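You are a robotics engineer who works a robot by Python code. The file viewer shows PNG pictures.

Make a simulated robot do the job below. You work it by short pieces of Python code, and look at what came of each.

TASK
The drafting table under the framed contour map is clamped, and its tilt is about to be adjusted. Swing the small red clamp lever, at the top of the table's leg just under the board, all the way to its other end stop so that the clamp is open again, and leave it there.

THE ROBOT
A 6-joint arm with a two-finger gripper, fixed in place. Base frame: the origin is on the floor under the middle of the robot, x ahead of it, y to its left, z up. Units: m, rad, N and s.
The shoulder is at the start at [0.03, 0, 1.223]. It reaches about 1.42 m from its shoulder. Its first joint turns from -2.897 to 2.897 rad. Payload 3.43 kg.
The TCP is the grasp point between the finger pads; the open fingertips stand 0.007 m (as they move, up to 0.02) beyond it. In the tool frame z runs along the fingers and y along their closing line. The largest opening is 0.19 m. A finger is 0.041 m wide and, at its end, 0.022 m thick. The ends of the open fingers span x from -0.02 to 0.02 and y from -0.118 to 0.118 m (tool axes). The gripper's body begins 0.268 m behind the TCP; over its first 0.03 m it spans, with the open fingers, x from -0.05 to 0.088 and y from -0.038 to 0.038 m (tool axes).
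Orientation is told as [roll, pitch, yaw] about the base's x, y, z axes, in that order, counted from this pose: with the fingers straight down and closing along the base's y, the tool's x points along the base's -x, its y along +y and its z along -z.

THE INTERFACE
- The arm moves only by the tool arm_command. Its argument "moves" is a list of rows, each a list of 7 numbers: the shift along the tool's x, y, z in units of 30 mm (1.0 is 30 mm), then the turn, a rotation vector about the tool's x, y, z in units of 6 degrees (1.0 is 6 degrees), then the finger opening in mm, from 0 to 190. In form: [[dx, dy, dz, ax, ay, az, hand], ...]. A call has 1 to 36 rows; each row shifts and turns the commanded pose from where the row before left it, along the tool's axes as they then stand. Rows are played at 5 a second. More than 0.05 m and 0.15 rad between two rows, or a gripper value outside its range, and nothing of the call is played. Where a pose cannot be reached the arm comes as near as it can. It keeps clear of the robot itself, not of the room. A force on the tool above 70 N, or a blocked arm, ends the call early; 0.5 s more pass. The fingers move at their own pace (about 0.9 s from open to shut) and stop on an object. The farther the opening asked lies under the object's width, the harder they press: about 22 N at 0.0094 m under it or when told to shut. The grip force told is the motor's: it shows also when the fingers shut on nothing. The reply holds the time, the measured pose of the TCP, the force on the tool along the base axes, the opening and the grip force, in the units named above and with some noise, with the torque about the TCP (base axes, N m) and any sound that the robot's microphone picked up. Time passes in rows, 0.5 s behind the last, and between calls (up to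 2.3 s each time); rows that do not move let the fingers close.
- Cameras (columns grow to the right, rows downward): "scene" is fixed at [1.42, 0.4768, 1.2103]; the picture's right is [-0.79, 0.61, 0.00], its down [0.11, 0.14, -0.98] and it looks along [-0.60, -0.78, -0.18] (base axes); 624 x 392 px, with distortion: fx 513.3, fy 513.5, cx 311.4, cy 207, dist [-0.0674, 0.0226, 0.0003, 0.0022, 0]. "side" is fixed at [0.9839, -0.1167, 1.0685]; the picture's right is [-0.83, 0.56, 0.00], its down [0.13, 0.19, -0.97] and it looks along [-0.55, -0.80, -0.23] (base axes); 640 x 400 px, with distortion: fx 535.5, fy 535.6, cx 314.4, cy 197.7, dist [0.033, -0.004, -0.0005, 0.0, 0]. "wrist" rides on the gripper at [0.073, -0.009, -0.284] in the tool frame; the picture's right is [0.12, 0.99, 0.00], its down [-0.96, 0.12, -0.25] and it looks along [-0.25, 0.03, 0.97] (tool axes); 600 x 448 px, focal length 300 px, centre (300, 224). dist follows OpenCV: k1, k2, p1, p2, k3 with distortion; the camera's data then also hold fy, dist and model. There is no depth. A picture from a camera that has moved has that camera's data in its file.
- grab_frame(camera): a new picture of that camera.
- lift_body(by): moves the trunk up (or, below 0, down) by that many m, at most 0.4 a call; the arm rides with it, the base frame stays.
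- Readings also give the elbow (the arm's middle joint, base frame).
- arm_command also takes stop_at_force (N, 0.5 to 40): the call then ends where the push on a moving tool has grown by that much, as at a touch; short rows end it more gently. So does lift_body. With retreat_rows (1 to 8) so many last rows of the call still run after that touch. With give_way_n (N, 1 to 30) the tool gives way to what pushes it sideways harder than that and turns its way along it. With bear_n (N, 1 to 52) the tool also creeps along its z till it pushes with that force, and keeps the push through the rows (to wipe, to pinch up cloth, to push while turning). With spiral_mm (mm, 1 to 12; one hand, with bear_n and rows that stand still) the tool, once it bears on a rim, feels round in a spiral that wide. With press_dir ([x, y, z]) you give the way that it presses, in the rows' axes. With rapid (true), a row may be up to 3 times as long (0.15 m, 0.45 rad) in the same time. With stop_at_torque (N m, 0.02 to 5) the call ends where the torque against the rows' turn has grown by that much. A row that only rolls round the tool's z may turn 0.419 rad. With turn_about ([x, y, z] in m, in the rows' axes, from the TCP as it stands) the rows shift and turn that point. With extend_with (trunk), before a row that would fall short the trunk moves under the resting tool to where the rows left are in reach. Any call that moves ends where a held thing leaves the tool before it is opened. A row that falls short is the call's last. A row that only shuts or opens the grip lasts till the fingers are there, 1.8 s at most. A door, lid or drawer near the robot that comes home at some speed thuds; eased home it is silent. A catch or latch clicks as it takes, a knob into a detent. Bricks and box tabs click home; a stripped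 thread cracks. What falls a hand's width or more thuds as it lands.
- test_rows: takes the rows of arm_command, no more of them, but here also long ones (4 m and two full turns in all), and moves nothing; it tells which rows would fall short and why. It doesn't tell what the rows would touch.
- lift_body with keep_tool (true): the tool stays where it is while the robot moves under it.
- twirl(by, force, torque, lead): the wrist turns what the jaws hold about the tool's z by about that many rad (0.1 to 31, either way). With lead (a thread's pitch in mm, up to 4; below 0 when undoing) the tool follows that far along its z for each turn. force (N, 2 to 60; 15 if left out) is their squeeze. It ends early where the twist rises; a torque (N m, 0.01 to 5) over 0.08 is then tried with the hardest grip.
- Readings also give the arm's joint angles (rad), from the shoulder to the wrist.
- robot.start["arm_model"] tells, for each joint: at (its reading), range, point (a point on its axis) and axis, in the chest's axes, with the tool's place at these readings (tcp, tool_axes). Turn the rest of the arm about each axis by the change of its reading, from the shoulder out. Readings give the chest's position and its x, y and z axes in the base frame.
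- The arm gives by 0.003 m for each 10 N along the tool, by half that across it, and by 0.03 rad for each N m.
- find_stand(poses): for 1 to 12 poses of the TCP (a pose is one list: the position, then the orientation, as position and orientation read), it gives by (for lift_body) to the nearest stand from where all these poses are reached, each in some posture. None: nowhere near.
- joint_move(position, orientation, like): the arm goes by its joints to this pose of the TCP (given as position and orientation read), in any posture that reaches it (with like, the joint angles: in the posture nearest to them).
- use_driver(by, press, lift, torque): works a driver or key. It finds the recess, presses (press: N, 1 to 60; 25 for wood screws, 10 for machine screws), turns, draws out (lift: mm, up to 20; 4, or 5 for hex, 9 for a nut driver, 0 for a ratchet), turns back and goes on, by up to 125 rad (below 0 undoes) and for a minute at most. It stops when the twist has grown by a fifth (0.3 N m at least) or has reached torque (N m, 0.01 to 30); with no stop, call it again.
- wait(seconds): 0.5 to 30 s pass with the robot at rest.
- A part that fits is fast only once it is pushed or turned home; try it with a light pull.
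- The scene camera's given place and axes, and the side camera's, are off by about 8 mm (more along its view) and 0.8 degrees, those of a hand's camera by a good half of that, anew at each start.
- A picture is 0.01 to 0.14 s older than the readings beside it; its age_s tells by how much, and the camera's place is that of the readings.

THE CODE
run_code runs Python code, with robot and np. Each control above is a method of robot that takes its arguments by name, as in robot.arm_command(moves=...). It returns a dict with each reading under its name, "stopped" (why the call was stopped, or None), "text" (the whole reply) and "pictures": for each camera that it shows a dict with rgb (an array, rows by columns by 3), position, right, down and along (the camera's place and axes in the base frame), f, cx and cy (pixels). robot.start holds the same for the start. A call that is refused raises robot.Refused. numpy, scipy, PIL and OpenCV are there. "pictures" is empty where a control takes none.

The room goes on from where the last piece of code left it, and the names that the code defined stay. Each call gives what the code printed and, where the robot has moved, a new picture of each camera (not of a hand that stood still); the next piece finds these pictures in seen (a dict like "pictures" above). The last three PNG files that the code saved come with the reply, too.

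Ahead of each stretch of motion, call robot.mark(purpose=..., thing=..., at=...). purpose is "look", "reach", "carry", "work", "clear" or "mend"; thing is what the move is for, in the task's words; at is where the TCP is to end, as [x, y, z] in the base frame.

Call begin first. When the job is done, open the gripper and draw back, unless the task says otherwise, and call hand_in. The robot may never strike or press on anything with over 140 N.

Request:
begin()

```text
The code runs in /workdir/runs/start0.
clock: 0.0
position: [0.7157, -0.4601, 1.0025]
orientation: [-0.001, 0.003, -0.002]
ft_force: [0.1, 0.2, 0.9]
ft_torque: [0.0, 0.01, -0.01]
opening: 0.1902
grip_force: 0.1
joint angles: [0.609, 0.724, 0.0, 1.398, 0.012, 1.002, -0.614]
elbow: [0.3703, -0.2393, 1.6185]
trunk travel left (down, up): [-0.2, 0.24]
chest position: [0.0249, -0.0002, 1.2234]
chest axes: [[0.9998, -0.0003, -0.0207], [0.0003, 1.0, 0.0001], [0.0207, -0.0001, 0.9998]]
at 0 s; pictures: scene, wrist, side
```

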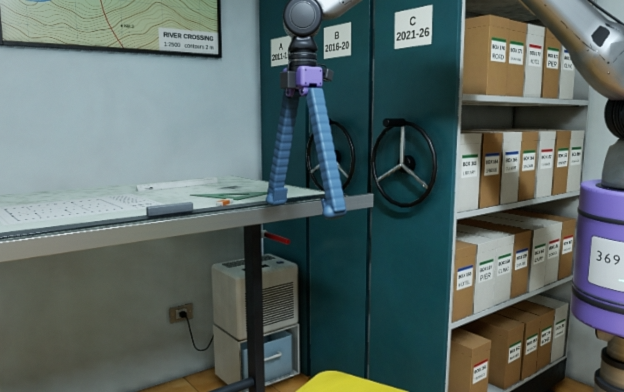

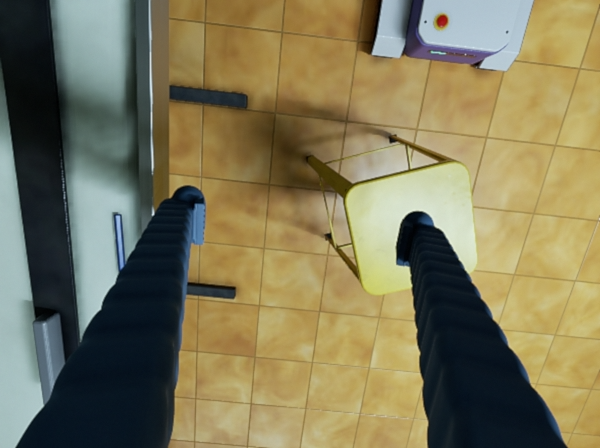

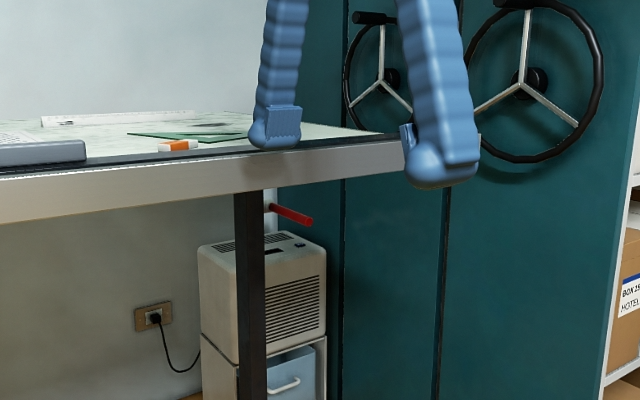

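```python
import numpy as np, cv2
from PIL import Image
print(robot.start.keys())
print(robot.start['arm_model'])
P=robot.start['pictures']
for k,v in P.items():
    print(k,{a:b for a,b in v.items() if a!='rgb'})
def crop(img,box,s,name):
    im=Image.fromarray(img).crop(box); im=im.resize((im.width*s,im.height*s),Image.BICUBIC); im.save(name)
def avg(cam,n=12):
    fs=[robot.grab_frame(camera=cam) for i in range(n)]
    return fs
r=robot.grab_frame(camera='side'); print(r.keys(), r['text'])
crop(P['scene']['rgb'],(230,200,320,270),10,'a.png')
crop(P['side']['rgb'],(225,170,335,250),10,'b.png')
```

```text
dict_keys(['stopped', 'text', 'clock', 'position', 'orientation', 'ft_force', 'ft_torque', 'opening', 'grip_force', 'joint angles', 'elbow', 'trunk travel left (down, up)', 'chest position', 'chest axes', 'pictures', 'arm_model'])
{'at': [0.60982, 0.72484, 0.0, 1.39888, 0.01152, 1.00147, -0.6147], 'range': [[-2.86234, 2.86234], [-1.46608, 2.05949], [0.0, 0.0], [0.03491, 2.56563], [-2.86234, 2.86234], [-2.00713, 2.00713], [-3.00197, 3.00197]], 'point': [[0.0084, 0.0001, -0.1784], [0.0047, 0.0001, -0.0004], [0.095, -0.0648, 0.1295], [0.3338, -0.2356, 0.4034], [0.4498, -0.3162, 0.3718], [0.657, -0.4588, 0.2225], [0.6597, -0.4589, 0.1526]], 'axis': [[0.0207, -0.0001, -0.9998], [0.5727, 0.8197, 0.0118], [0.0, 0.0, 0.0], [0.5727, 0.8197, 0.0118], [0.7083, -0.4875, -0.5105], [0.5773, 0.8162, 0.0216], [0.0397, -0.0016, -0.9992]], 'slides': [False, False, False, False, False, False, False], 'tcp': [0.6734, -0.4594, -0.1921], 'tool_axes': [[-0.9992, 0.0012, -0.0397], [0.0013, 1.0, -0.0016], [0.0397, -0.0016, -0.9992]]}
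scene {'position': array([1.42  , 0.4768, 1.2103]), 'right': array([-0.792 ,  0.6105,  0.    ]), 'down': array([ 0.1096,  0.1422, -0.9838]), 'along': array([-0.6006, -0.7791, -0.1795]), 'f': 513.3, 'cx': 311.4, 'cy': 207.0, 'fy': 513.5, 'dist': array([-0.0674,  0.0226,  0.0003,  0.0022,  0.    ]), 'model': 'radial', 'age_s': 0.039}
wrist {'position': array([ 0.6443, -0.4666,  1.2876]), 'right': array([-0.1183,  0.993 ,  0.    ]), 'down': array([0.9626, 0.1147, 0.2454]), 'along': array([ 0.2437,  0.0291, -0.9694]), 'f': 300.5, 'cx': 300.0, 'cy': 224.0, 'age_s': 0.017}
side {'position': array([ 0.9839, -0.1167,  1.0685]), 'right': array([-0.8255,  0.5644,  0.    ]), 'down': array([ 0.1309,  0.1915, -0.9727]), 'along': array([-0.549, -0.803, -0.232]), 'f': 535.5, 'cx': 314.4, 'cy': 197.7, 'fy': 535.6, 'dist': array([ 0.033 , -0.004 , -0.0005,  0.    ,  0.    ]), 'model': 'radial', 'age_s': 0.028}
dict_keys(['stopped', 'text', 'taken', 'pictures']) taken
at 0 s; pictures: a.png, b.png
```

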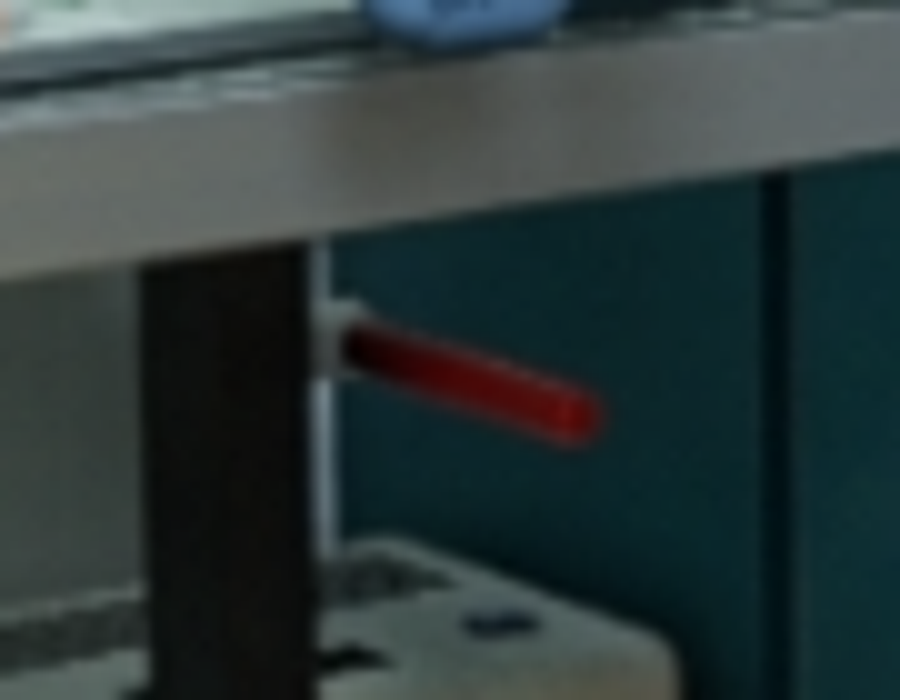

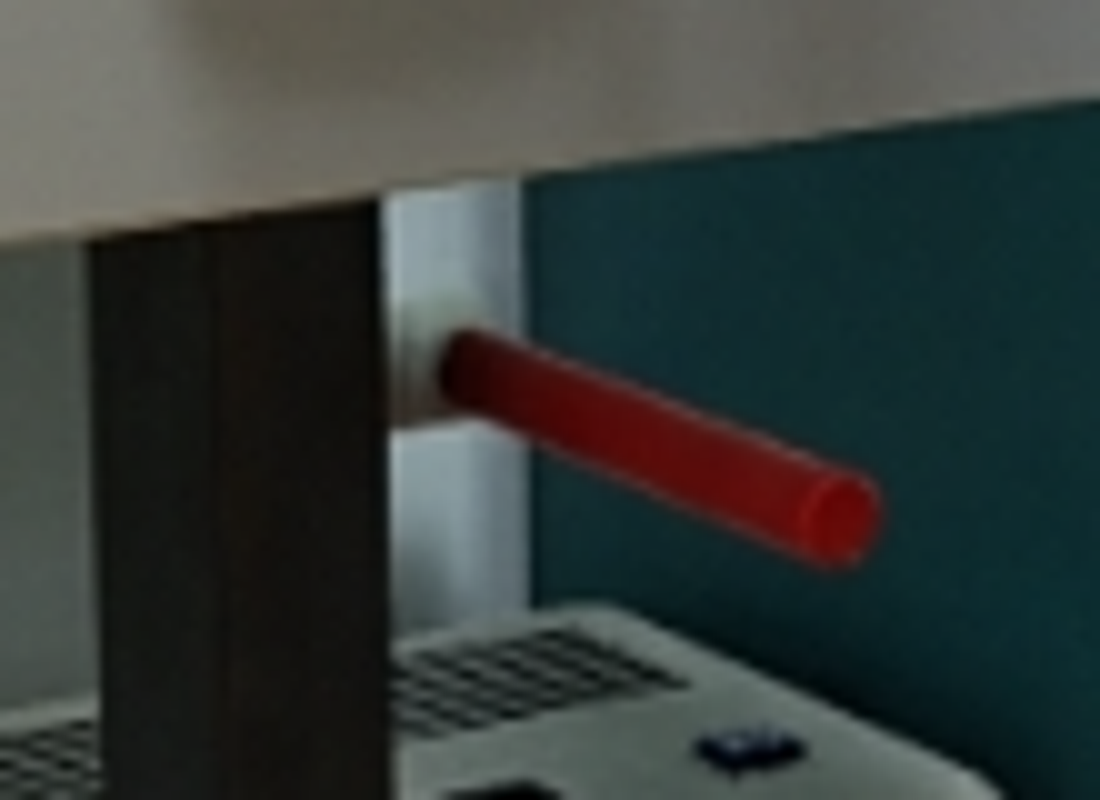

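```python
def avg(cam,n=16):
    fs=[robot.grab_frame(camera=cam)['pictures'][cam] for i in range(n)]
    d=dict(fs[-1]); d['rgb']=np.mean([f['rgb'].astype(float) for f in fs],0)
    return d
A={c:avg(c) for c in ['scene','side','wrist']}
def show(d,box,s,name,g=0.7):
    img=(255*(np.clip(d['rgb'],0,255)/255.)**g).astype(np.uint8)
    crop(img,box,s,name)
def ray(d,u,v):
    K=np.array([[d['f'],0,d['cx']],[0,d.get('fy',d['f']),d['cy']],[0,0,1]])
    p=cv2.undistortPoints(np.array([[[u,v]]],float),K,np.array(d.get('dist',np.zeros(5)),float))[0,0]
    r=d['right']*p[0]+d['down']*p[1]+d['along']
    return np.array(d['position']),r/np.linalg.norm(r)
def proj(d,X):
    X=np.atleast_2d(X)-d['position']
    c=np.stack([X@d['right'],X@d['down'],X@d['along']],1)
    K=np.array([[d['f'],0,d['cx']],[0,d.get('fy',d['f']),d['cy']],[0,0,1]])
    return cv2.projectPoints(c,np.zeros(3),np.zeros(3),K,np.array(d.get('dist',np.zeros(5)),float))[0][:,0]
def tri(rs):
    M=np.zeros((3,3));b=np.zeros(3)
    for o,r in rs:
        Q=np.eye(3)-np.outer(r,r);M+=Q;b+=Q@o
    X=np.linalg.solve(M,b)
    return X,[np.linalg.norm(np.cross(X-o,r)) for o,r in rs]
def onp(rr,ax,val):
    o,r=rr; return o+r*(val-o[ax])/r[ax]
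S,D,W=A['scene'],A['side'],A['wrist']
print('tip',tri([ray(S,287.2,241.4),ray(D,308.7,221.6)]))
print('root',tri([ray(S,265.3,233.8),ray(D,270.7,206.3)]))
for uv in [(247,101),(170,93),(236,292),(188,289)]:
    print(uv,onp(ray(W,*uv),2,0.03))
for uv in [(168,0),(168,190),(152,0),(153,190)]:
    print(uv,onp(ray(W,*uv),2,0.96),onp(ray(W,*uv),2,1.0))
show(S,(0,0,624,392),2,'a.png');show(D,(0,0,640,400),2,'b.png');show(W,(0,0,600,448),2,'c.png')
```

```text
tip (array([ 0.31132121, -1.11980513,  0.72138471]), [np.float64(0.0028412953521000984), np.float64(0.002841295352099921)])
root (array([ 0.43314961, -1.08452003,  0.77967277]), [np.float64(0.005439607626368779), np.float64(0.005439607626368705)])
(247, 101) [ 0.49213864 -0.69345521  0.03      ]
(170, 93) [ 0.49853774 -0.99293066  0.03      ]
(236, 292) [ 1.31409121 -0.68187059  0.03      ]
(188, 289) [ 1.3250457  -0.90055843  0.03      ]
(168, 0) [ 0.52436192 -0.60664142  0.96      ] [ 0.53900638 -0.58954234  1.        ]
(168, 190) [ 0.70565393 -0.60460631  0.96      ] [ 0.69816261 -0.58775573  1.        ]
(152, 0) [ 0.52615265 -0.62167259  0.96      ] [ 0.54057845 -0.60273821  1.        ]
(153, 190) [ 0.70759396 -0.62089075  0.96      ] [ 0.69986576 -0.60205183  1.        ]
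at 0 s; pictures: a.png, b.png, c.png
```

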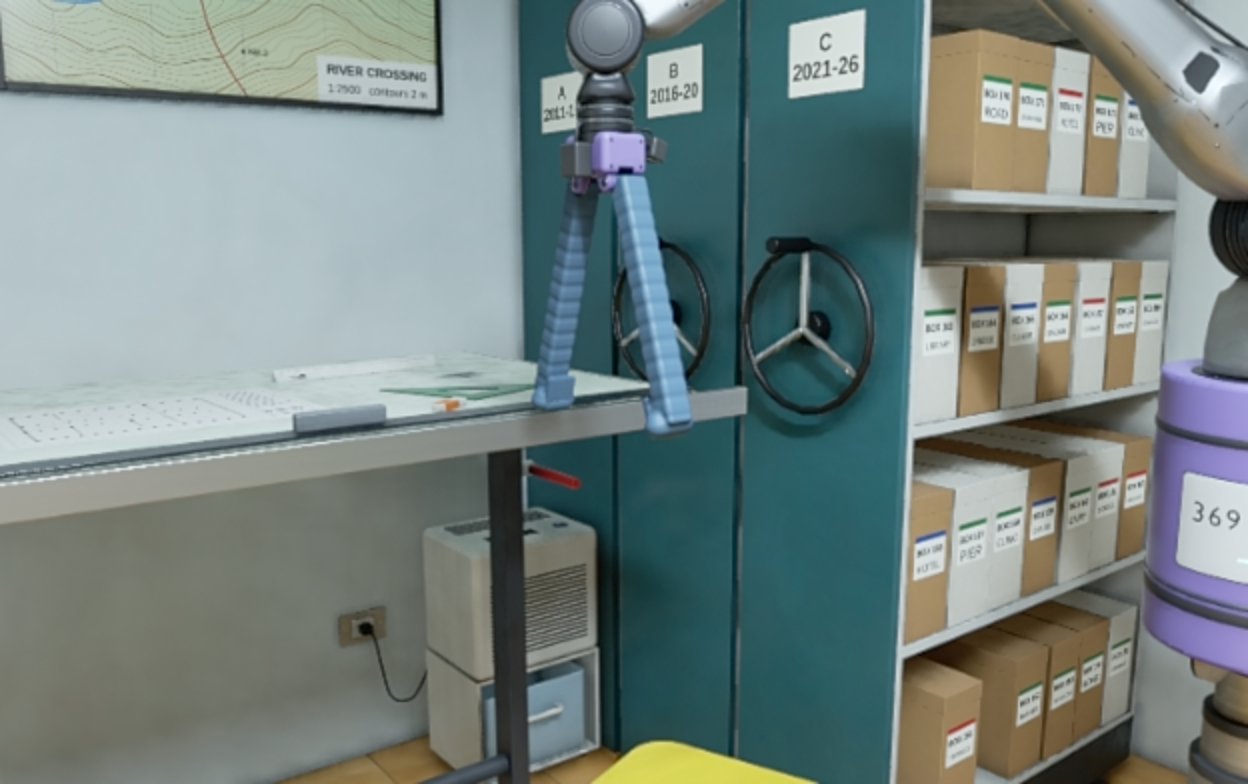

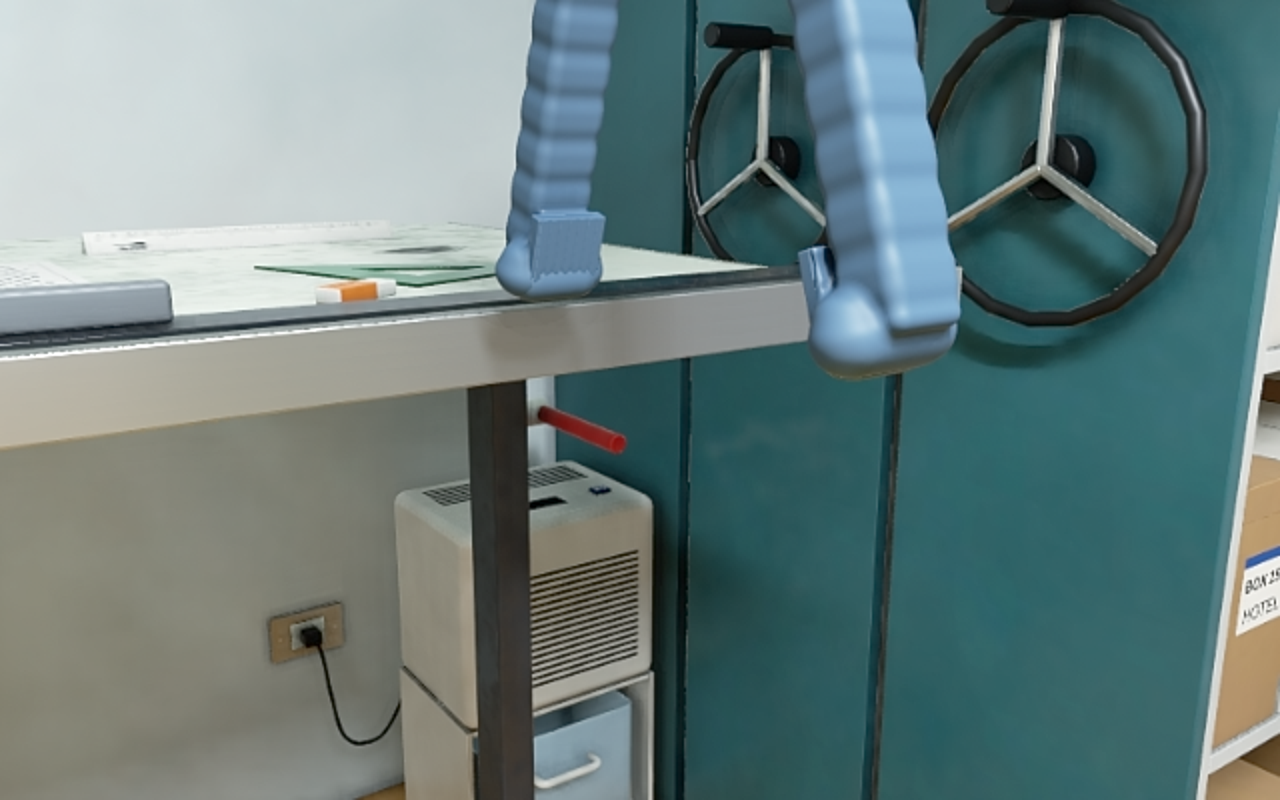

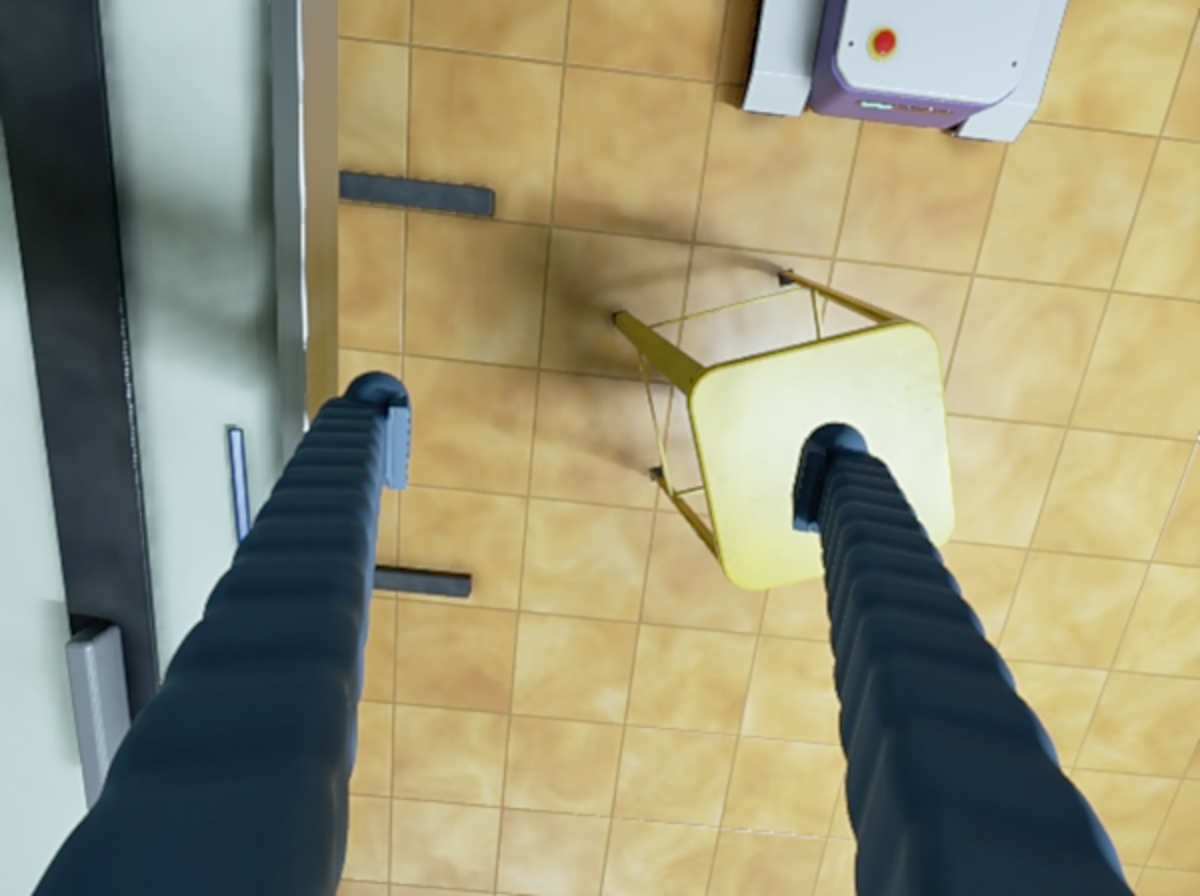

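```python
np.set_printoptions(precision=4,suppress=True)
print('leg side',[onp(ray(D,u,215),0,x) for u,x in [(234.5,0.515),(247,0.515),(264,0.475)]])
print('leg scene',[onp(ray(S,u,240),0,x) for u,x in [(244,0.515),(261,0.475)]])
for x in (0.445,0.455,0.465):
    print(x,'root',onp(ray(D,270.7,206.3),0,x),onp(ray(S,265.3,233.8),0,x),'tip',onp(ray(D,308.7,221.6),0,x),onp(ray(S,287.2,241.4),0,x))
print('board corner',tri([ray(S,373,194),ray(D,480,134)]))
for y in (-0.59,-0.6,-0.61):
    print(y,'corner',onp(ray(S,373,194),1,y),onp(ray(S,373,207),1,y),onp(ray(D,480,134),1,y))
    print('  bottom edge',onp(ray(D,0,224),1,y),onp(ray(D,400,172),1,y),onp(ray(S,0,262),1,y))
    print('  top edge',onp(ray(D,0,180),1,y),onp(ray(D,400,141),1,y),onp(ray(S,0,243),1,y))
print('far corner',onp(ray(S,233,176),0,0.37),onp(ray(D,228,112),0,0.37))
print('wheel hub C',tri([ray(S,402,166),ray(D,521,85)]))
print('wheel hub B',tri([ray(S,332,164),ray(D,381,82)]))
print('wheel handle C',tri([ray(S,385,122),ray(D,495,2)]))
print('shelf floor',onp(ray(S,305,375),2,0))
for x in (0.05,0.1): print('C corner',onp(ray(S,460,100),0,x),onp(ray(D,632,100),0,x))
print('stool corner',tri([ray(S,328,371),ray(W,350,187)]))
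for uv in [(350,187),(465,162),(477,265),(370,294)]:
    print(onp(ray(W,*uv),2,0.62))
for uv in [(308,158),(392,138),(328,237)]:
    print(onp(ray(W,*uv),2,0.0))
print('tiles',[onp(ray(W,*uv),2,0) for uv in [(205,22),(283,32),(202,177),(269,184),(198,354),(253,357),(430,61),(381,318)]])
show(D,(245,185,325,240),14,'a.png',0.55);show(S,(245,215,305,255),18,'b.png',0.55)
```

```text
leg side [array([ 0.515 , -1.0963,  0.7756]), array([ 0.515 , -1.0396,  0.7884]), array([ 0.475 , -1.0427,  0.7815])]
leg scene [array([ 0.515 , -1.0959,  0.7611]), array([ 0.475 , -1.0443,  0.7653])]
0.445 root [ 0.445  -1.0674  0.7902] [ 0.445  -1.0622  0.7804] tip [ 0.445  -0.9239  0.7908] [ 0.445  -0.9235  0.7798]
0.455 root [ 0.455  -1.0497  0.7954] [ 0.455  -1.0464  0.7848] tip [ 0.455  -0.909   0.7959] [ 0.455  -0.9092  0.7842]
0.465 root [ 0.465  -1.0321  0.8006] [ 0.465  -1.0307  0.7892] tip [ 0.465  -0.894   0.8011] [ 0.465  -0.8948  0.7886]
board corner (array([ 0.3155, -0.647 ,  0.9695]), [np.float64(0.004024029222846715), np.float64(0.004024029222846725)])
-0.59 corner [ 0.3697 -0.59    0.9779] [ 0.3686 -0.59    0.939 ] [ 0.3893 -0.59    0.9837]
  bottom edge [ 0.9573 -0.59    0.9506] [ 0.5335 -0.59    0.947 ] [ 1.3319 -0.59    0.9422]
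  top edge [ 0.9532 -0.59    0.9851] [ 0.5355 -0.59    0.9851] [ 1.3283 -0.59    0.9781]
-0.6 corner [ 0.3599 -0.6     0.9757] [ 0.3587 -0.6     0.9365] [ 0.3767 -0.6     0.9819]
  bottom edge [ 0.9567 -0.6     0.9481] [ 0.524  -0.6     0.9444] [ 1.3311 -0.6     0.9397]
  top edge [ 0.9526 -0.6     0.9833] [ 0.526  -0.6     0.9833] [ 1.3274 -0.6     0.976 ]
-0.61 corner [ 0.35   -0.61    0.9735] [ 0.3488 -0.61    0.9339] [ 0.3642 -0.61    0.9801]
  bottom edge [ 0.9562 -0.61    0.9456] [ 0.5145 -0.61    0.9418] [ 1.3303 -0.61    0.9372]
  top edge [ 0.9519 -0.61    0.9816] [ 0.5165 -0.61    0.9816] [ 1.3266 -0.61    0.9738]
far corner [ 0.37   -1.4274  0.9511] [ 0.37   -1.4155  0.9608]
wheel hub C (array([ 0.0794, -0.7481,  1.0346]), [np.float64(0.0056055925050664986), np.float64(0.005605592505066107)])
wheel hub B (array([ 0.2976, -0.8816,  1.0427]), [np.float64(0.0116998785847811), np.float64(0.011699878584781108)])
wheel handle C (array([ 0.1377, -0.7773,  1.1835]), [np.float64(0.0024288420182893575), np.float64(0.002428842018289783)])
shelf floor [ 0.0876 -1.3019  0.    ]
C corner [ 0.05   -0.5353  1.2536] [ 0.05   -0.5647  1.0182]
C corner [ 0.1    -0.4983  1.252 ] [ 0.1    -0.5407  1.0209]
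stool corner (array([ 0.7207, -0.3537,  0.6298]), [np.float64(0.008960350041262548), np.float64(0.008960350041262435)])
[ 0.7148 -0.3463  0.62  ]
[ 0.6313 -0.1062  0.62  ]
[ 0.8621 -0.0175  0.62  ]
[ 0.9666 -0.2565  0.62  ]
[ 0.681  -0.4284  0.    ]
[ 0.5601 -0.0947  0.    ]
[ 1.0127 -0.2966  0.    ]
tiles [array([ 0.2289, -0.8774,  0.    ]), array([ 0.2274, -0.5813,  0.    ]), array([ 0.8126, -0.8661,  0.    ]), array([ 0.8085, -0.5805,  0.    ]), array([ 1.6888, -0.8519,  0.    ]), array([ 1.6738, -0.5795,  0.    ]), array([ 0.2593, -0.0036,  0.    ]), array([1.3842, 0.0132, 0.    ])]
at 0 s; pictures: a.png, b.png
```

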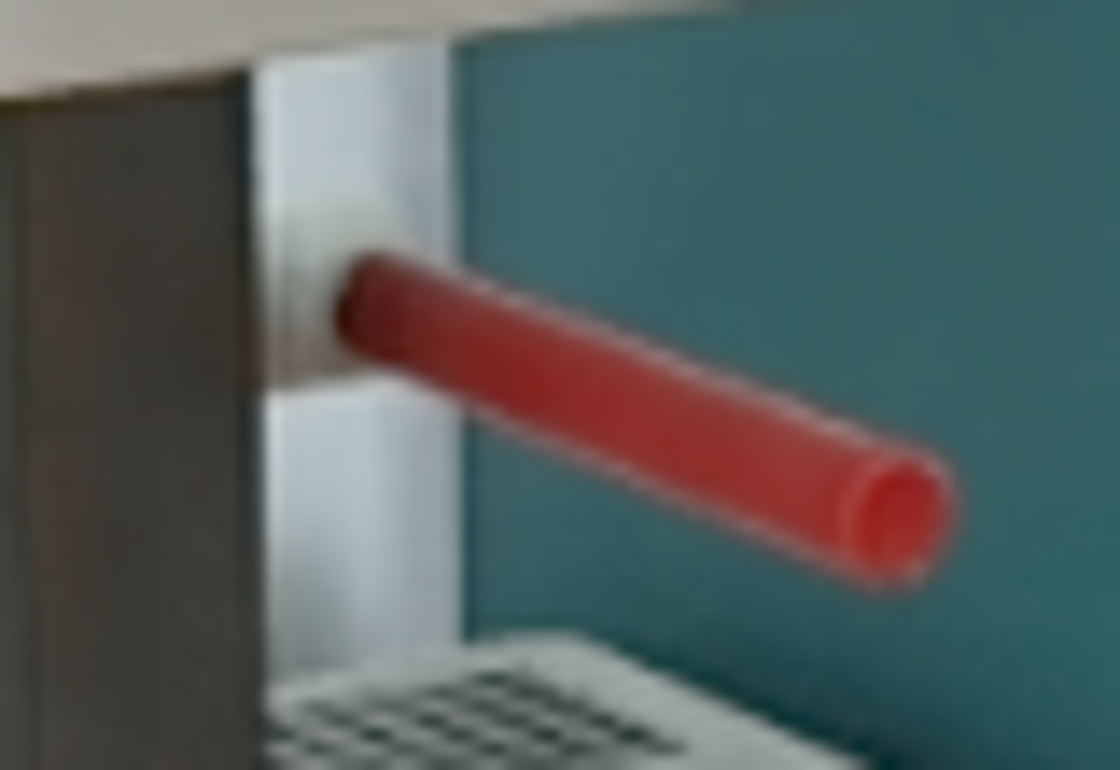

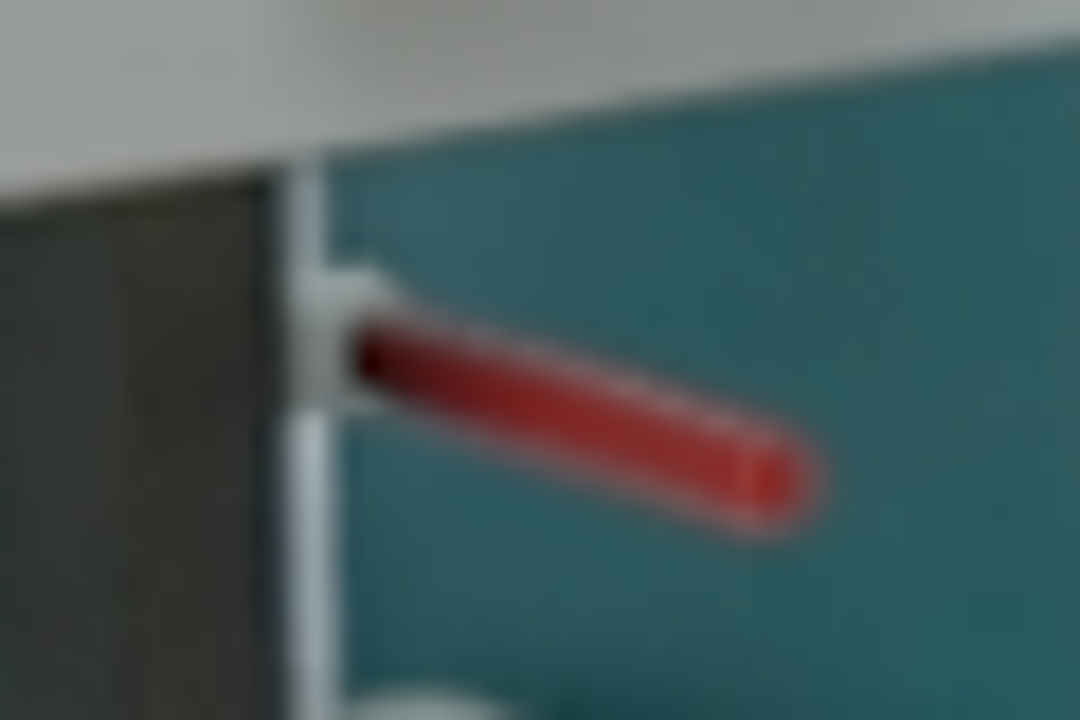

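```python
from scipy.spatial.transform import Rotation as Rot, Slerp
from scipy.optimize import least_squares
AM=robot.start['arm_model']
q0=np.array(AM['at']); PT=np.array(AM['point']); AX=np.array(AM['axis']); RG=np.array(AM['range'])
CP=np.array(robot.start['chest position']); CA=np.array(robot.start['chest axes']).T
def fk(q,cp=None,ca=None):
    cp=CP if cp is None else cp; ca=CA if ca is None else ca
    R=np.eye(3);t=np.zeros(3);pts=[]
    for i in range(7):
        pts.append(R@PT[i]+t)
        if i==2: continue
        Ri=Rot.from_rotvec(AX[i]/np.linalg.norm(AX[i])*(q[i]-q0[i])).as_matrix()
        t=R@(PT[i]-Ri@PT[i])+t; R=R@Ri
    p=R@np.array(AM['tcp'])+t; T=R@np.array(AM['tool_axes']).T
    return ca@p+cp, ca@T, np.array(pts)@ca.T+cp
R0=np.diag([-1.,1,-1])
def rpy2R(o): return Rot.from_euler('xyz',o).as_matrix()@R0
def R2rpy(R): return Rot.from_matrix(R@R0.T).as_euler('xyz')
idx=[0,1,3,4,5,6]
def ik(p,R,qs,dz=0):
    def f(x):
        q=np.zeros(7);q[idx]=x
        a,b,_=fk(q,CP+[0,0,dz])
        return np.r_[a-p,0.3*Rot.from_matrix(b@R.T).as_rotvec()]
    s=least_squares(f,np.clip(np.array(qs)[idx],RG[idx,0]+1e-3,RG[idx,1]-1e-3),bounds=(RG[idx,0],RG[idx,1]))
    q=np.zeros(7);q[idx]=s.x
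    return q,np.linalg.norm(s.fun)
p,T,pts=fk(q0);print(p,T,pts)
def boxd(P,lo,hi):
    P=np.atleast_2d(P);return np.linalg.norm(np.maximum(np.maximum(np.array(lo)-P,P-np.array(hi)),0),axis=1).min()
BOARD=([0.35,-1.45,0.935],[1.5,-0.59,0.99])
def seg(a,b,n=30): return a+(b-a)*np.linspace(0,1,n)[:,None]
def rep(p,R,qs,dz=0):
    q,e=ik(np.array(p),R,qs,dz);a,b,pts=fk(q,CP+[0,0,dz])
    fa=np.r_[seg(pts[3],pts[4]),seg(pts[4],pts[5])]
    print('dz',dz,'p',np.round(p,3),'q',np.round(q,2),'e %.3f'%e,'elb',pts[3].round(2),'wr',pts[5].round(2),'fore %.3f hand %.3f'%(boxd(fa,*BOARD),boxd(seg(pts[5],a-0.25*b[:,2]),*BOARD)))
    return q
for dz in (0,-0.1,-0.2):
  for tilt,yaw in ((8,0),(8,15),(0,0)):
    print('tilt',tilt,'yaw',yaw)
    R=rpy2R([np.radians(-90+tilt),0,np.radians(yaw)])
    q=np.array([0.6,0.9,0,1.8,-1,1.2,0])
    for p in ([0.45,-0.7,0.84],[0.45,-0.94,0.83],[0.45,-0.98,0.71],[0.45,-1.055,0.67]):
        q=rep(p,R,q,dz)
img=S['rgb'].astype(np.uint8).copy()
for u in proj(S,fk(q0)[2]): print(u)
```

```text
[ 0.6941 -0.4598  1.0174] [[-0.9998  0.0016  0.019 ]
 [ 0.0015  1.     -0.0015]
 [-0.019  -0.0015 -0.9998]] [[ 0.0296 -0.0001  1.0449]
 [ 0.0296 -0.0001  1.2229]
 [ 0.1225 -0.065   1.3509]
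 [ 0.3669 -0.2359  1.6198]
 [ 0.4822 -0.3166  1.5858]
 [ 0.6862 -0.4592  1.4322]
 [ 0.6875 -0.4593  1.3623]]
tilt 8 yaw 0
dz 0 p [ 0.45 -0.7   0.84] q [ 0.6   1.31  0.    2.06 -2.19  1.56  1.76] e 0.000 elb [ 0.49 -0.32  1.33] wr [ 0.45 -0.29  0.9 ] fore 0.287 hand 0.150
dz 0 p [ 0.45 -0.94  0.83] q [ 0.9   1.35  0.    1.64 -2.45  1.31  1.47] e 0.000 elb [ 0.38 -0.44  1.31] wr [ 0.45 -0.53  0.89] fore 0.066 hand 0.055
dz 0 p [ 0.45 -0.98  0.71] q [ 0.93  1.57  0.    1.35 -2.47  1.26  1.43] e 0.000 elb [ 0.37 -0.46  1.18] wr [ 0.45 -0.57  0.77] fore 0.050 hand 0.169
dz 0 p [ 0.45  -1.055  0.67 ] q [ 0.99  1.7   0.    1.04 -2.49  1.1   1.33] e 0.000 elb [ 0.34 -0.47  1.11] wr [ 0.45 -0.64  0.73] fore 0.019 hand 0.207
tilt 8 yaw 15
dz 0 p [ 0.45 -0.7   0.84] q [ 0.77  1.34  0.    2.21 -2.59  1.78  1.78] e 0.000 elb [ 0.44 -0.39  1.31] wr [ 0.34 -0.3   0.9 ] fore 0.248 hand 0.142
dz 0 p [ 0.45 -0.94  0.83] q [ 1.04  1.33  0.    1.77 -2.86  1.39  1.56] e 0.003 elb [ 0.32 -0.49  1.32] wr [ 0.35 -0.54  0.89] fore 0.050 hand 0.054
dz 0 p [ 0.45 -0.98  0.71] q [ 1.06  1.55  0.    1.48 -2.86  1.32  1.54] e 0.007 elb [ 0.31 -0.5   1.19] wr [ 0.35 -0.58  0.77] fore 0.027 hand 0.167
dz 0 p [ 0.45  -1.055  0.67 ] q [ 1.1   1.66  0.    1.18 -2.86  1.14  1.48] e 0.013 elb [ 0.29 -0.5   1.13] wr [ 0.36 -0.65  0.73] fore 0.015 hand 0.207
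tilt 0 yaw 0
dz 0 p [ 0.45 -0.7   0.84] q [ 0.6   1.41  0.    1.98 -2.15  1.71  1.78] e 0.000 elb [ 0.5  -0.32  1.27] wr [ 0.45 -0.29  0.84] fore 0.281 hand 0.169
dz 0 p [ 0.45 -0.94  0.83] q [ 0.9   1.44  0.    1.56 -2.46  1.47  1.49] e 0.000 elb [ 0.39 -0.45  1.25] wr [ 0.45 -0.53  0.83] fore 0.076 hand 0.105
dz 0 p [ 0.45 -0.98  0.71] q [ 0.93  1.68  0.    1.24 -2.49  1.39  1.43] e 0.000 elb [ 0.37 -0.45  1.12] wr [ 0.45 -0.57  0.71] fore 0.066 hand 0.225
dz 0 p [ 0.45  -1.055  0.67 ] q [ 0.99  1.82  0.    0.88 -2.51  1.21  1.32] e 0.000 elb [ 0.33 -0.45  1.04] wr [ 0.45 -0.64  0.67] fore 0.051 hand 0.265
tilt 8 yaw 0
dz -0.1 p [ 0.45 -0.7   0.84] q [ 0.6   1.12  0.    2.18 -2.19  1.52  1.7 ] e 0.000 elb [ 0.47 -0.3   1.33] wr [ 0.45 -0.29  0.9 ] fore 0.291 hand 0.150
dz -0.1 p [ 0.45 -0.94  0.83] q [ 0.9   1.18  0.    1.76 -2.44  1.27  1.44] e 0.000 elb [ 0.37 -0.43  1.3 ] wr [ 0.45 -0.53  0.89] fore 0.068 hand 0.055
dz -0.1 p [ 0.45 -0.98  0.71] q [ 0.93  1.4   0.    1.52 -2.47  1.25  1.43] e 0.000 elb [ 0.37 -0.46  1.18] wr [ 0.45 -0.57  0.77] fore 0.050 hand 0.169
dz -0.1 p [ 0.45  -1.055  0.67 ] q [ 0.99  1.51  0.    1.26 -2.5   1.13  1.35] e 0.000 elb [ 0.34 -0.48  1.11] wr [ 0.45 -0.64  0.73] fore 0.013 hand 0.207
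tilt 8 yaw 15
dz -0.1 p [ 0.45 -0.7   0.84] q [ 0.77  1.14  0.    2.34 -2.6   1.72  1.75] e 0.000 elb [ 0.42 -0.37  1.32] wr [ 0.34 -0.3   0.9 ] fore 0.257 hand 0.142
dz -0.1 p [ 0.45 -0.94  0.83] q [ 1.04  1.16  0.    1.88 -2.86  1.33  1.54] e 0.002 elb [ 0.3  -0.47  1.31] wr [ 0.35 -0.54  0.89] fore 0.052 hand 0.054
dz -0.1 p [ 0.45 -0.98  0.71] q [ 1.06  1.38  0.    1.64 -2.86  1.31  1.53] e 0.007 elb [ 0.31 -0.5   1.19] wr [ 0.35 -0.58  0.77] fore 0.028 hand 0.167
dz -0.1 p [ 0.45  -1.055  0.67 ] q [ 1.1   1.48  0.    1.38 -2.86  1.16  1.49] e 0.014 elb [ 0.29 -0.51  1.13] wr [ 0.37 -0.65  0.73] fore 0.012 hand 0.206
tilt 0 yaw 0
dz -0.1 p [ 0.45 -0.7   0.84] q [ 0.6   1.23  0.    2.12 -2.16  1.69  1.74] e 0.000 elb [ 0.49 -0.31  1.27] wr [ 0.45 -0.29  0.84] fore 0.285 hand 0.169
dz -0.1 p [ 0.45 -0.94  0.83] q [ 0.9   1.27  0.    1.7  -2.46  1.44  1.47] e 0.000 elb [ 0.38 -0.44  1.25] wr [ 0.45 -0.53  0.83] fore 0.078 hand 0.105
dz -0.1 p [ 0.45 -0.98  0.71] q [ 0.93  1.49  0.    1.44 -2.49  1.4   1.45] e 0.000 elb [ 0.37 -0.46  1.12] wr [ 0.45 -0.57  0.71] fore 0.062 hand 0.225
dz -0.1 p [ 0.45  -1.055  0.67 ] q [ 0.99  1.61  0.    1.16 -2.53  1.26  1.36] e 0.000 elb [ 0.34 -0.47  1.05] wr [ 0.45 -0.64  0.67] fore 0.034 hand 0.265
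tilt 8 yaw 0
dz -0.2 p [ 0.45 -0.7   0.84] q [ 0.6   0.93  0.    2.26 -2.18  1.45  1.6 ] e 0.000 elb [ 0.43 -0.27  1.33] wr [ 0.45 -0.29  0.9 ] fore 0.299 hand 0.150
dz -0.2 p [ 0.45 -0.94  0.83] q [ 0.9   1.01  0.    1.83 -2.42  1.2   1.38] e 0.000 elb [ 0.35 -0.4   1.29] wr [ 0.45 -0.53  0.89] fore 0.070 hand 0.055
dz -0.2 p [ 0.45 -0.98  0.71] q [ 0.93  1.23  0.    1.65 -2.47  1.22  1.41] e 0.000 elb [ 0.36 -0.44  1.17] wr [ 0.45 -0.57  0.77] fore 0.056 hand 0.169
dz -0.2 p [ 0.45  -1.055  0.67 ] q [ 0.99  1.34  0.    1.41 -2.49  1.11  1.34] e 0.000 elb [ 0.34 -0.47  1.11] wr [ 0.45 -0.64  0.73] fore 0.016 hand 0.207
tilt 8 yaw 15
dz -0.2 p [ 0.45 -0.7   0.84] q [ 0.77  0.93  0.    2.43 -2.61  1.61  1.68] e 0.000 elb [ 0.38 -0.34  1.33] wr [ 0.34 -0.3   0.9 ] fore 0.270 hand 0.142
dz -0.2 p [ 0.45 -0.94  0.83] q [ 1.04  0.98  0.    1.96 -2.86  1.24  1.52] e 0.001 elb [ 0.28 -0.43  1.3 ] wr [ 0.34 -0.54  0.89] fore 0.055 hand 0.054
dz -0.2 p [ 0.45 -0.98  0.71] q [ 1.06  1.21  0.    1.77 -2.86  1.27  1.52] e 0.007 elb [ 0.3  -0.48  1.18] wr [ 0.35 -0.58  0.77] fore 0.035 hand 0.167
dz -0.2 p [ 0.45  -1.055  0.67 ] q [ 1.1   1.31  0.    1.53 -2.86  1.14  1.48] e 0.013 elb [ 0.29 -0.5   1.13] wr [ 0.36 -0.65  0.73] fore 0.015 hand 0.206
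tilt 0 yaw 0
dz -0.2 p [ 0.45 -0.7   0.84] q [ 0.6   1.04  0.    2.22 -2.16  1.64  1.67] e 0.000 elb [ 0.46 -0.29  1.27] wr [ 0.45 -0.29  0.84] fore 0.294 hand 0.169
dz -0.2 p [ 0.45 -0.94  0.83] q [ 0.9   1.11  0.    1.8  -2.45  1.39  1.42] e 0.000 elb [ 0.36 -0.41  1.24] wr [ 0.45 -0.53  0.83] fore 0.083 hand 0.105
dz -0.2 p [ 0.45 -0.98  0.71] q [ 0.93  1.32  0.    1.59 -2.49  1.39  1.43] e 0.000 elb [ 0.37 -0.45  1.12] wr [ 0.45 -0.57  0.71] fore 0.066 hand 0.225
dz -0.2 p [ 0.45  -1.055  0.67 ] q [ 0.99  1.43  0.    1.34 -2.53  1.27  1.36] e 0.000 elb [ 0.34 -0.48  1.06] wr [ 0.45 -0.64  0.67] fore 0.033 hand 0.265
[640.8065 183.7332]
[648.6547 110.3558]
[608.9945  54.5486]
[491.2632 -71.6487]
[428.5607 -57.4789]
[315.9289  12.6804]
[315.3765  44.9341]
at 0 s; pictures: none, as the robot has not moved
```

```python
# fit the chest pose of the model to the measured TCP
pm=np.array(robot.start['position']); Rm=rpy2R(robot.start['orientation'])
CA=Rm@np.linalg.inv(np.array(AM['tool_axes']).T); CA=Rot.from_matrix(CA).as_matrix(); CP=pm-CA@np.array(AM['tcp'])
print(CP,CA); print(proj(S,fk(q0)[2]))
for x in (0.12,0.15,0.18):
    print('wheelC',onp(ray(D,521,85),0,x),onp(ray(S,402,166),0,x),'rim',onp(ray(D,602,85),0,x),onp(ray(S,437,166),0,x))
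print('dehum',onp(ray(S,299,373),2,0),onp(ray(S,240,392),2,0),onp(ray(S,214,374),2,0), onp(ray(S,298,264),1,-1.27))
SHELF=([-1,-1.5,0],[0.10,-0.50,2.2]); WHEEL=([0.1,-0.88,0.88],[0.23,-0.56,1.2]); STOOL=([0.6,-0.43,0],[1.02,0.05,0.65])
def clear(q,dz=0):
    a,b,pts=fk(q,CP+[0,0,dz])
    fa=np.r_[seg(pts[3],pts[4]),seg(pts[4],pts[5])]; ua=np.r_[seg(pts[1],pts[2]),seg(pts[2],pts[3])]
    hd=seg(pts[5],a-0.25*b[:,2]); al=np.r_[fa,ua,hd]
    return dict(fore=boxd(fa,*BOARD),up=boxd(ua,*BOARD),hand=boxd(hd,*BOARD),shelf=boxd(al,*SHELF),wheel=boxd(al,*WHEEL)),pts
for dz in (0,-0.1):
  for yaw in (-15,0,15,30):
    for tilt in (0,-8,-16):
        R=rpy2R([np.radians(-90+tilt),0,np.radians(yaw)])
        q,e=ik(np.array([0.45,-1.055,0.68]),R,[1,1.6,0,1,0.5,-1.3,-1.6],dz)
        c,pts=clear(q,dz)
        print(dz,yaw,tilt,q.round(2),'e%.3f'%e,{k:round(float(v),3) for k,v in c.items()},pts[3].round(2))
```

```text
[ 0.0515 -0.0003  1.2235] [[ 0.9991  0.0008  0.0427]
 [-0.0008  1.     -0.0007]
 [-0.0427  0.0006  0.9991]]
[[637.227  184.4769]
 [644.409  110.2495]
 [603.4143  54.5032]
 [481.6553 -71.5446]
 [417.9389 -55.7384]
 [304.7078  18.0586]
 [304.8039  50.792 ]]
wheelC [ 0.12   -0.723   1.0407] [ 0.12   -0.7074  1.0354] rim [ 0.12   -0.5788  1.0433] [ 0.12   -0.5595  1.0475]
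wheelC [ 0.15   -0.702   1.0417] [ 0.15   -0.68    1.0395] rim [ 0.15   -0.5627  1.0442] [ 0.15   -0.5356  1.0512]
wheelC [ 0.18   -0.6809  1.0426] [ 0.18   -0.6527  1.0435] rim [ 0.18   -0.5467  1.045 ] [ 0.18   -0.5117  1.055 ]
dehum [ 0.0988 -1.3345  0.    ] [ 0.4087 -1.3546  0.    ] [ 0.4266 -1.569   0.    ] [ 0.1474 -1.27    0.5629]
0 -15 0 [ 0.9   1.9   0.    0.56  1.05 -1.18 -2.13] e0.000 {'fore': 0.082, 'up': 0.177, 'hand': 0.255, 'shelf': 0.271, 'wheel': 0.204} [ 0.38 -0.41  0.99]
0 -15 -8 [ 0.91  2.06  0.    0.28  0.99 -1.2  -2.2 ] e0.012 {'fore': 0.14, 'up': 0.21, 'hand': 0.28, 'shelf': 0.266, 'wheel': 0.199} [ 0.34 -0.38  0.91]
0 -15 -16 [ 0.93  2.06  0.    0.35  0.88 -1.28 -2.11] e0.037 {'fore': 0.144, 'up': 0.205, 'hand': 0.289, 'shelf': 0.259, 'wheel': 0.19} [ 0.34 -0.39  0.91]
0 0 0 [ 1.01  1.76  0.    0.98  0.6  -1.24 -1.77] e0.000 {'fore': 0.037, 'up': 0.144, 'hand': 0.255, 'shelf': 0.228, 'wheel': 0.15} [ 0.35 -0.47  1.06]
0 0 -8 [ 1.01  1.91  0.    0.75  0.58 -1.3  -1.81] e0.000 {'fore': 0.079, 'up': 0.149, 'hand': 0.29, 'shelf': 0.226, 'wheel': 0.147} [ 0.33 -0.44  0.99]
0 0 -16 [ 1.02  2.06  0.    0.47  0.55 -1.3  -1.87] e0.009 {'fore': 0.139, 'up': 0.188, 'hand': 0.314, 'shelf': 0.22, 'wheel': 0.143} [ 0.3  -0.41  0.91]
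0 15 0 [ 1.14  1.73  0.    1.13  0.17 -1.3  -1.6 ] e0.000 {'fore': 0.033, 'up': 0.141, 'hand': 0.255, 'shelf': 0.165, 'wheel': 0.071} [ 0.28 -0.51  1.08]
0 15 -8 [ 1.14  1.86  0.    0.93  0.17 -1.37 -1.61] e0.000 {'fore': 0.06, 'up': 0.132, 'hand': 0.29, 'shelf': 0.164, 'wheel': 0.069} [ 0.27 -0.49  1.01]
0 15 -16 [ 1.14  2.03  0.    0.61  0.17 -1.36 -1.63] e0.000 {'fore': 0.13, 'up': 0.174, 'hand': 0.324, 'shelf': 0.162, 'wheel': 0.075} [ 0.25 -0.45  0.92]
0 30 0 [ 1.29  1.74  0.    1.1  -0.26 -1.29 -1.48] e0.000 {'fore': 0.123, 'up': 0.179, 'hand': 0.256, 'shelf': 0.092, 'wheel': 0.0} [ 0.2  -0.53  1.08]
0 30 -8 [ 1.29  1.87  0.    0.91 -0.24 -1.37 -1.46] e0.000 {'fore': 0.134, 'up': 0.172, 'hand': 0.291, 'shelf': 0.092, 'wheel': 0.0} [ 0.2  -0.51  1.01]
0 30 -16 [ 1.28  2.05  0.    0.57 -0.23 -1.35 -1.43] e0.000 {'fore': 0.175, 'up': 0.207, 'hand': 0.325, 'shelf': 0.092, 'wheel': 0.038} [ 0.19 -0.47  0.92]
-0.1 -15 0 [ 0.91  1.65  0.    0.94  1.   -1.24 -2.01] e0.000 {'fore': 0.054, 'up': 0.149, 'hand': 0.255, 'shelf': 0.272, 'wheel': 0.206} [ 0.4  -0.45  1.03]
-0.1 -15 -8 [ 0.91  1.78  0.    0.74  0.95 -1.33 -2.05] e0.000 {'fore': 0.097, 'up': 0.157, 'hand': 0.29, 'shelf': 0.27, 'wheel': 0.203} [ 0.39 -0.43  0.95]
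-0.1 -15 -16 [ 0.92  2.02  0.    0.29  0.91 -1.32 -2.2 ] e0.000 {'fore': 0.193, 'up': 0.225, 'hand': 0.324, 'shelf': 0.263, 'wheel': 0.209} [ 0.35 -0.39  0.83]
-0.1 0 0 [ 1.01  1.57  0.    1.23  0.59 -1.28 -1.74] e0.000 {'fore': 0.025, 'up': 0.136, 'hand': 0.255, 'shelf': 0.229, 'wheel': 0.151} [ 0.36 -0.48  1.07]
-0.1 0 -8 [ 1.01  1.68  0.    1.09  0.57 -1.39 -1.75] e0.000 {'fore': 0.052, 'up': 0.116, 'hand': 0.29, 'shelf': 0.227, 'wheel': 0.148} [ 0.35 -0.48  1.01]
-0.1 0 -16 [ 1.02  1.81  0.    0.87  0.54 -1.46 -1.79] e0.000 {'fore': 0.1, 'up': 0.129, 'hand': 0.324, 'shelf': 0.223, 'wheel': 0.143} [ 0.34 -0.46  0.93]
-0.1 15 0 [ 1.14  1.54  0.    1.36  0.17 -1.34 -1.59] e0.000 {'fore': 0.028, 'up': 0.134, 'hand': 0.255, 'shelf': 0.166, 'wheel': 0.071} [ 0.29 -0.52  1.09]
-0.1 15 -8 [ 1.14  1.65  0.    1.22  0.17 -1.45 -1.59] e0.000 {'fore': 0.041, 'up': 0.105, 'hand': 0.29, 'shelf': 0.165, 'wheel': 0.07} [ 0.29 -0.51  1.03]
-0.1 15 -16 [ 1.15  1.78  0.    1.03  0.16 -1.52 -1.61] e0.000 {'fore': 0.08, 'up': 0.115, 'hand': 0.324, 'shelf': 0.163, 'wheel': 0.068} [ 0.28 -0.5   0.96]
-0.1 30 0 [ 1.3   1.55  0.    1.34 -0.26 -1.34 -1.49] e0.000 {'fore': 0.12, 'up': 0.174, 'hand': 0.256, 'shelf': 0.093, 'wheel': 0.0} [ 0.21 -0.55  1.09]
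-0.1 30 -8 [ 1.29  1.66  0.    1.2  -0.24 -1.45 -1.48] e0.000 {'fore': 0.125, 'up': 0.153, 'hand': 0.291, 'shelf': 0.093, 'wheel': 0.0} [ 0.21 -0.54  1.02]
-0.1 30 -16 [ 1.29  1.78  0.    1.   -0.22 -1.52 -1.47] e0.000 {'fore': 0.14, 'up': 0.158, 'hand': 0.325, 'shelf': 0.095, 'wheel': 0.0} [ 0.21 -0.53  0.95]
at 0 s; pictures: none, as the robot has not moved
```

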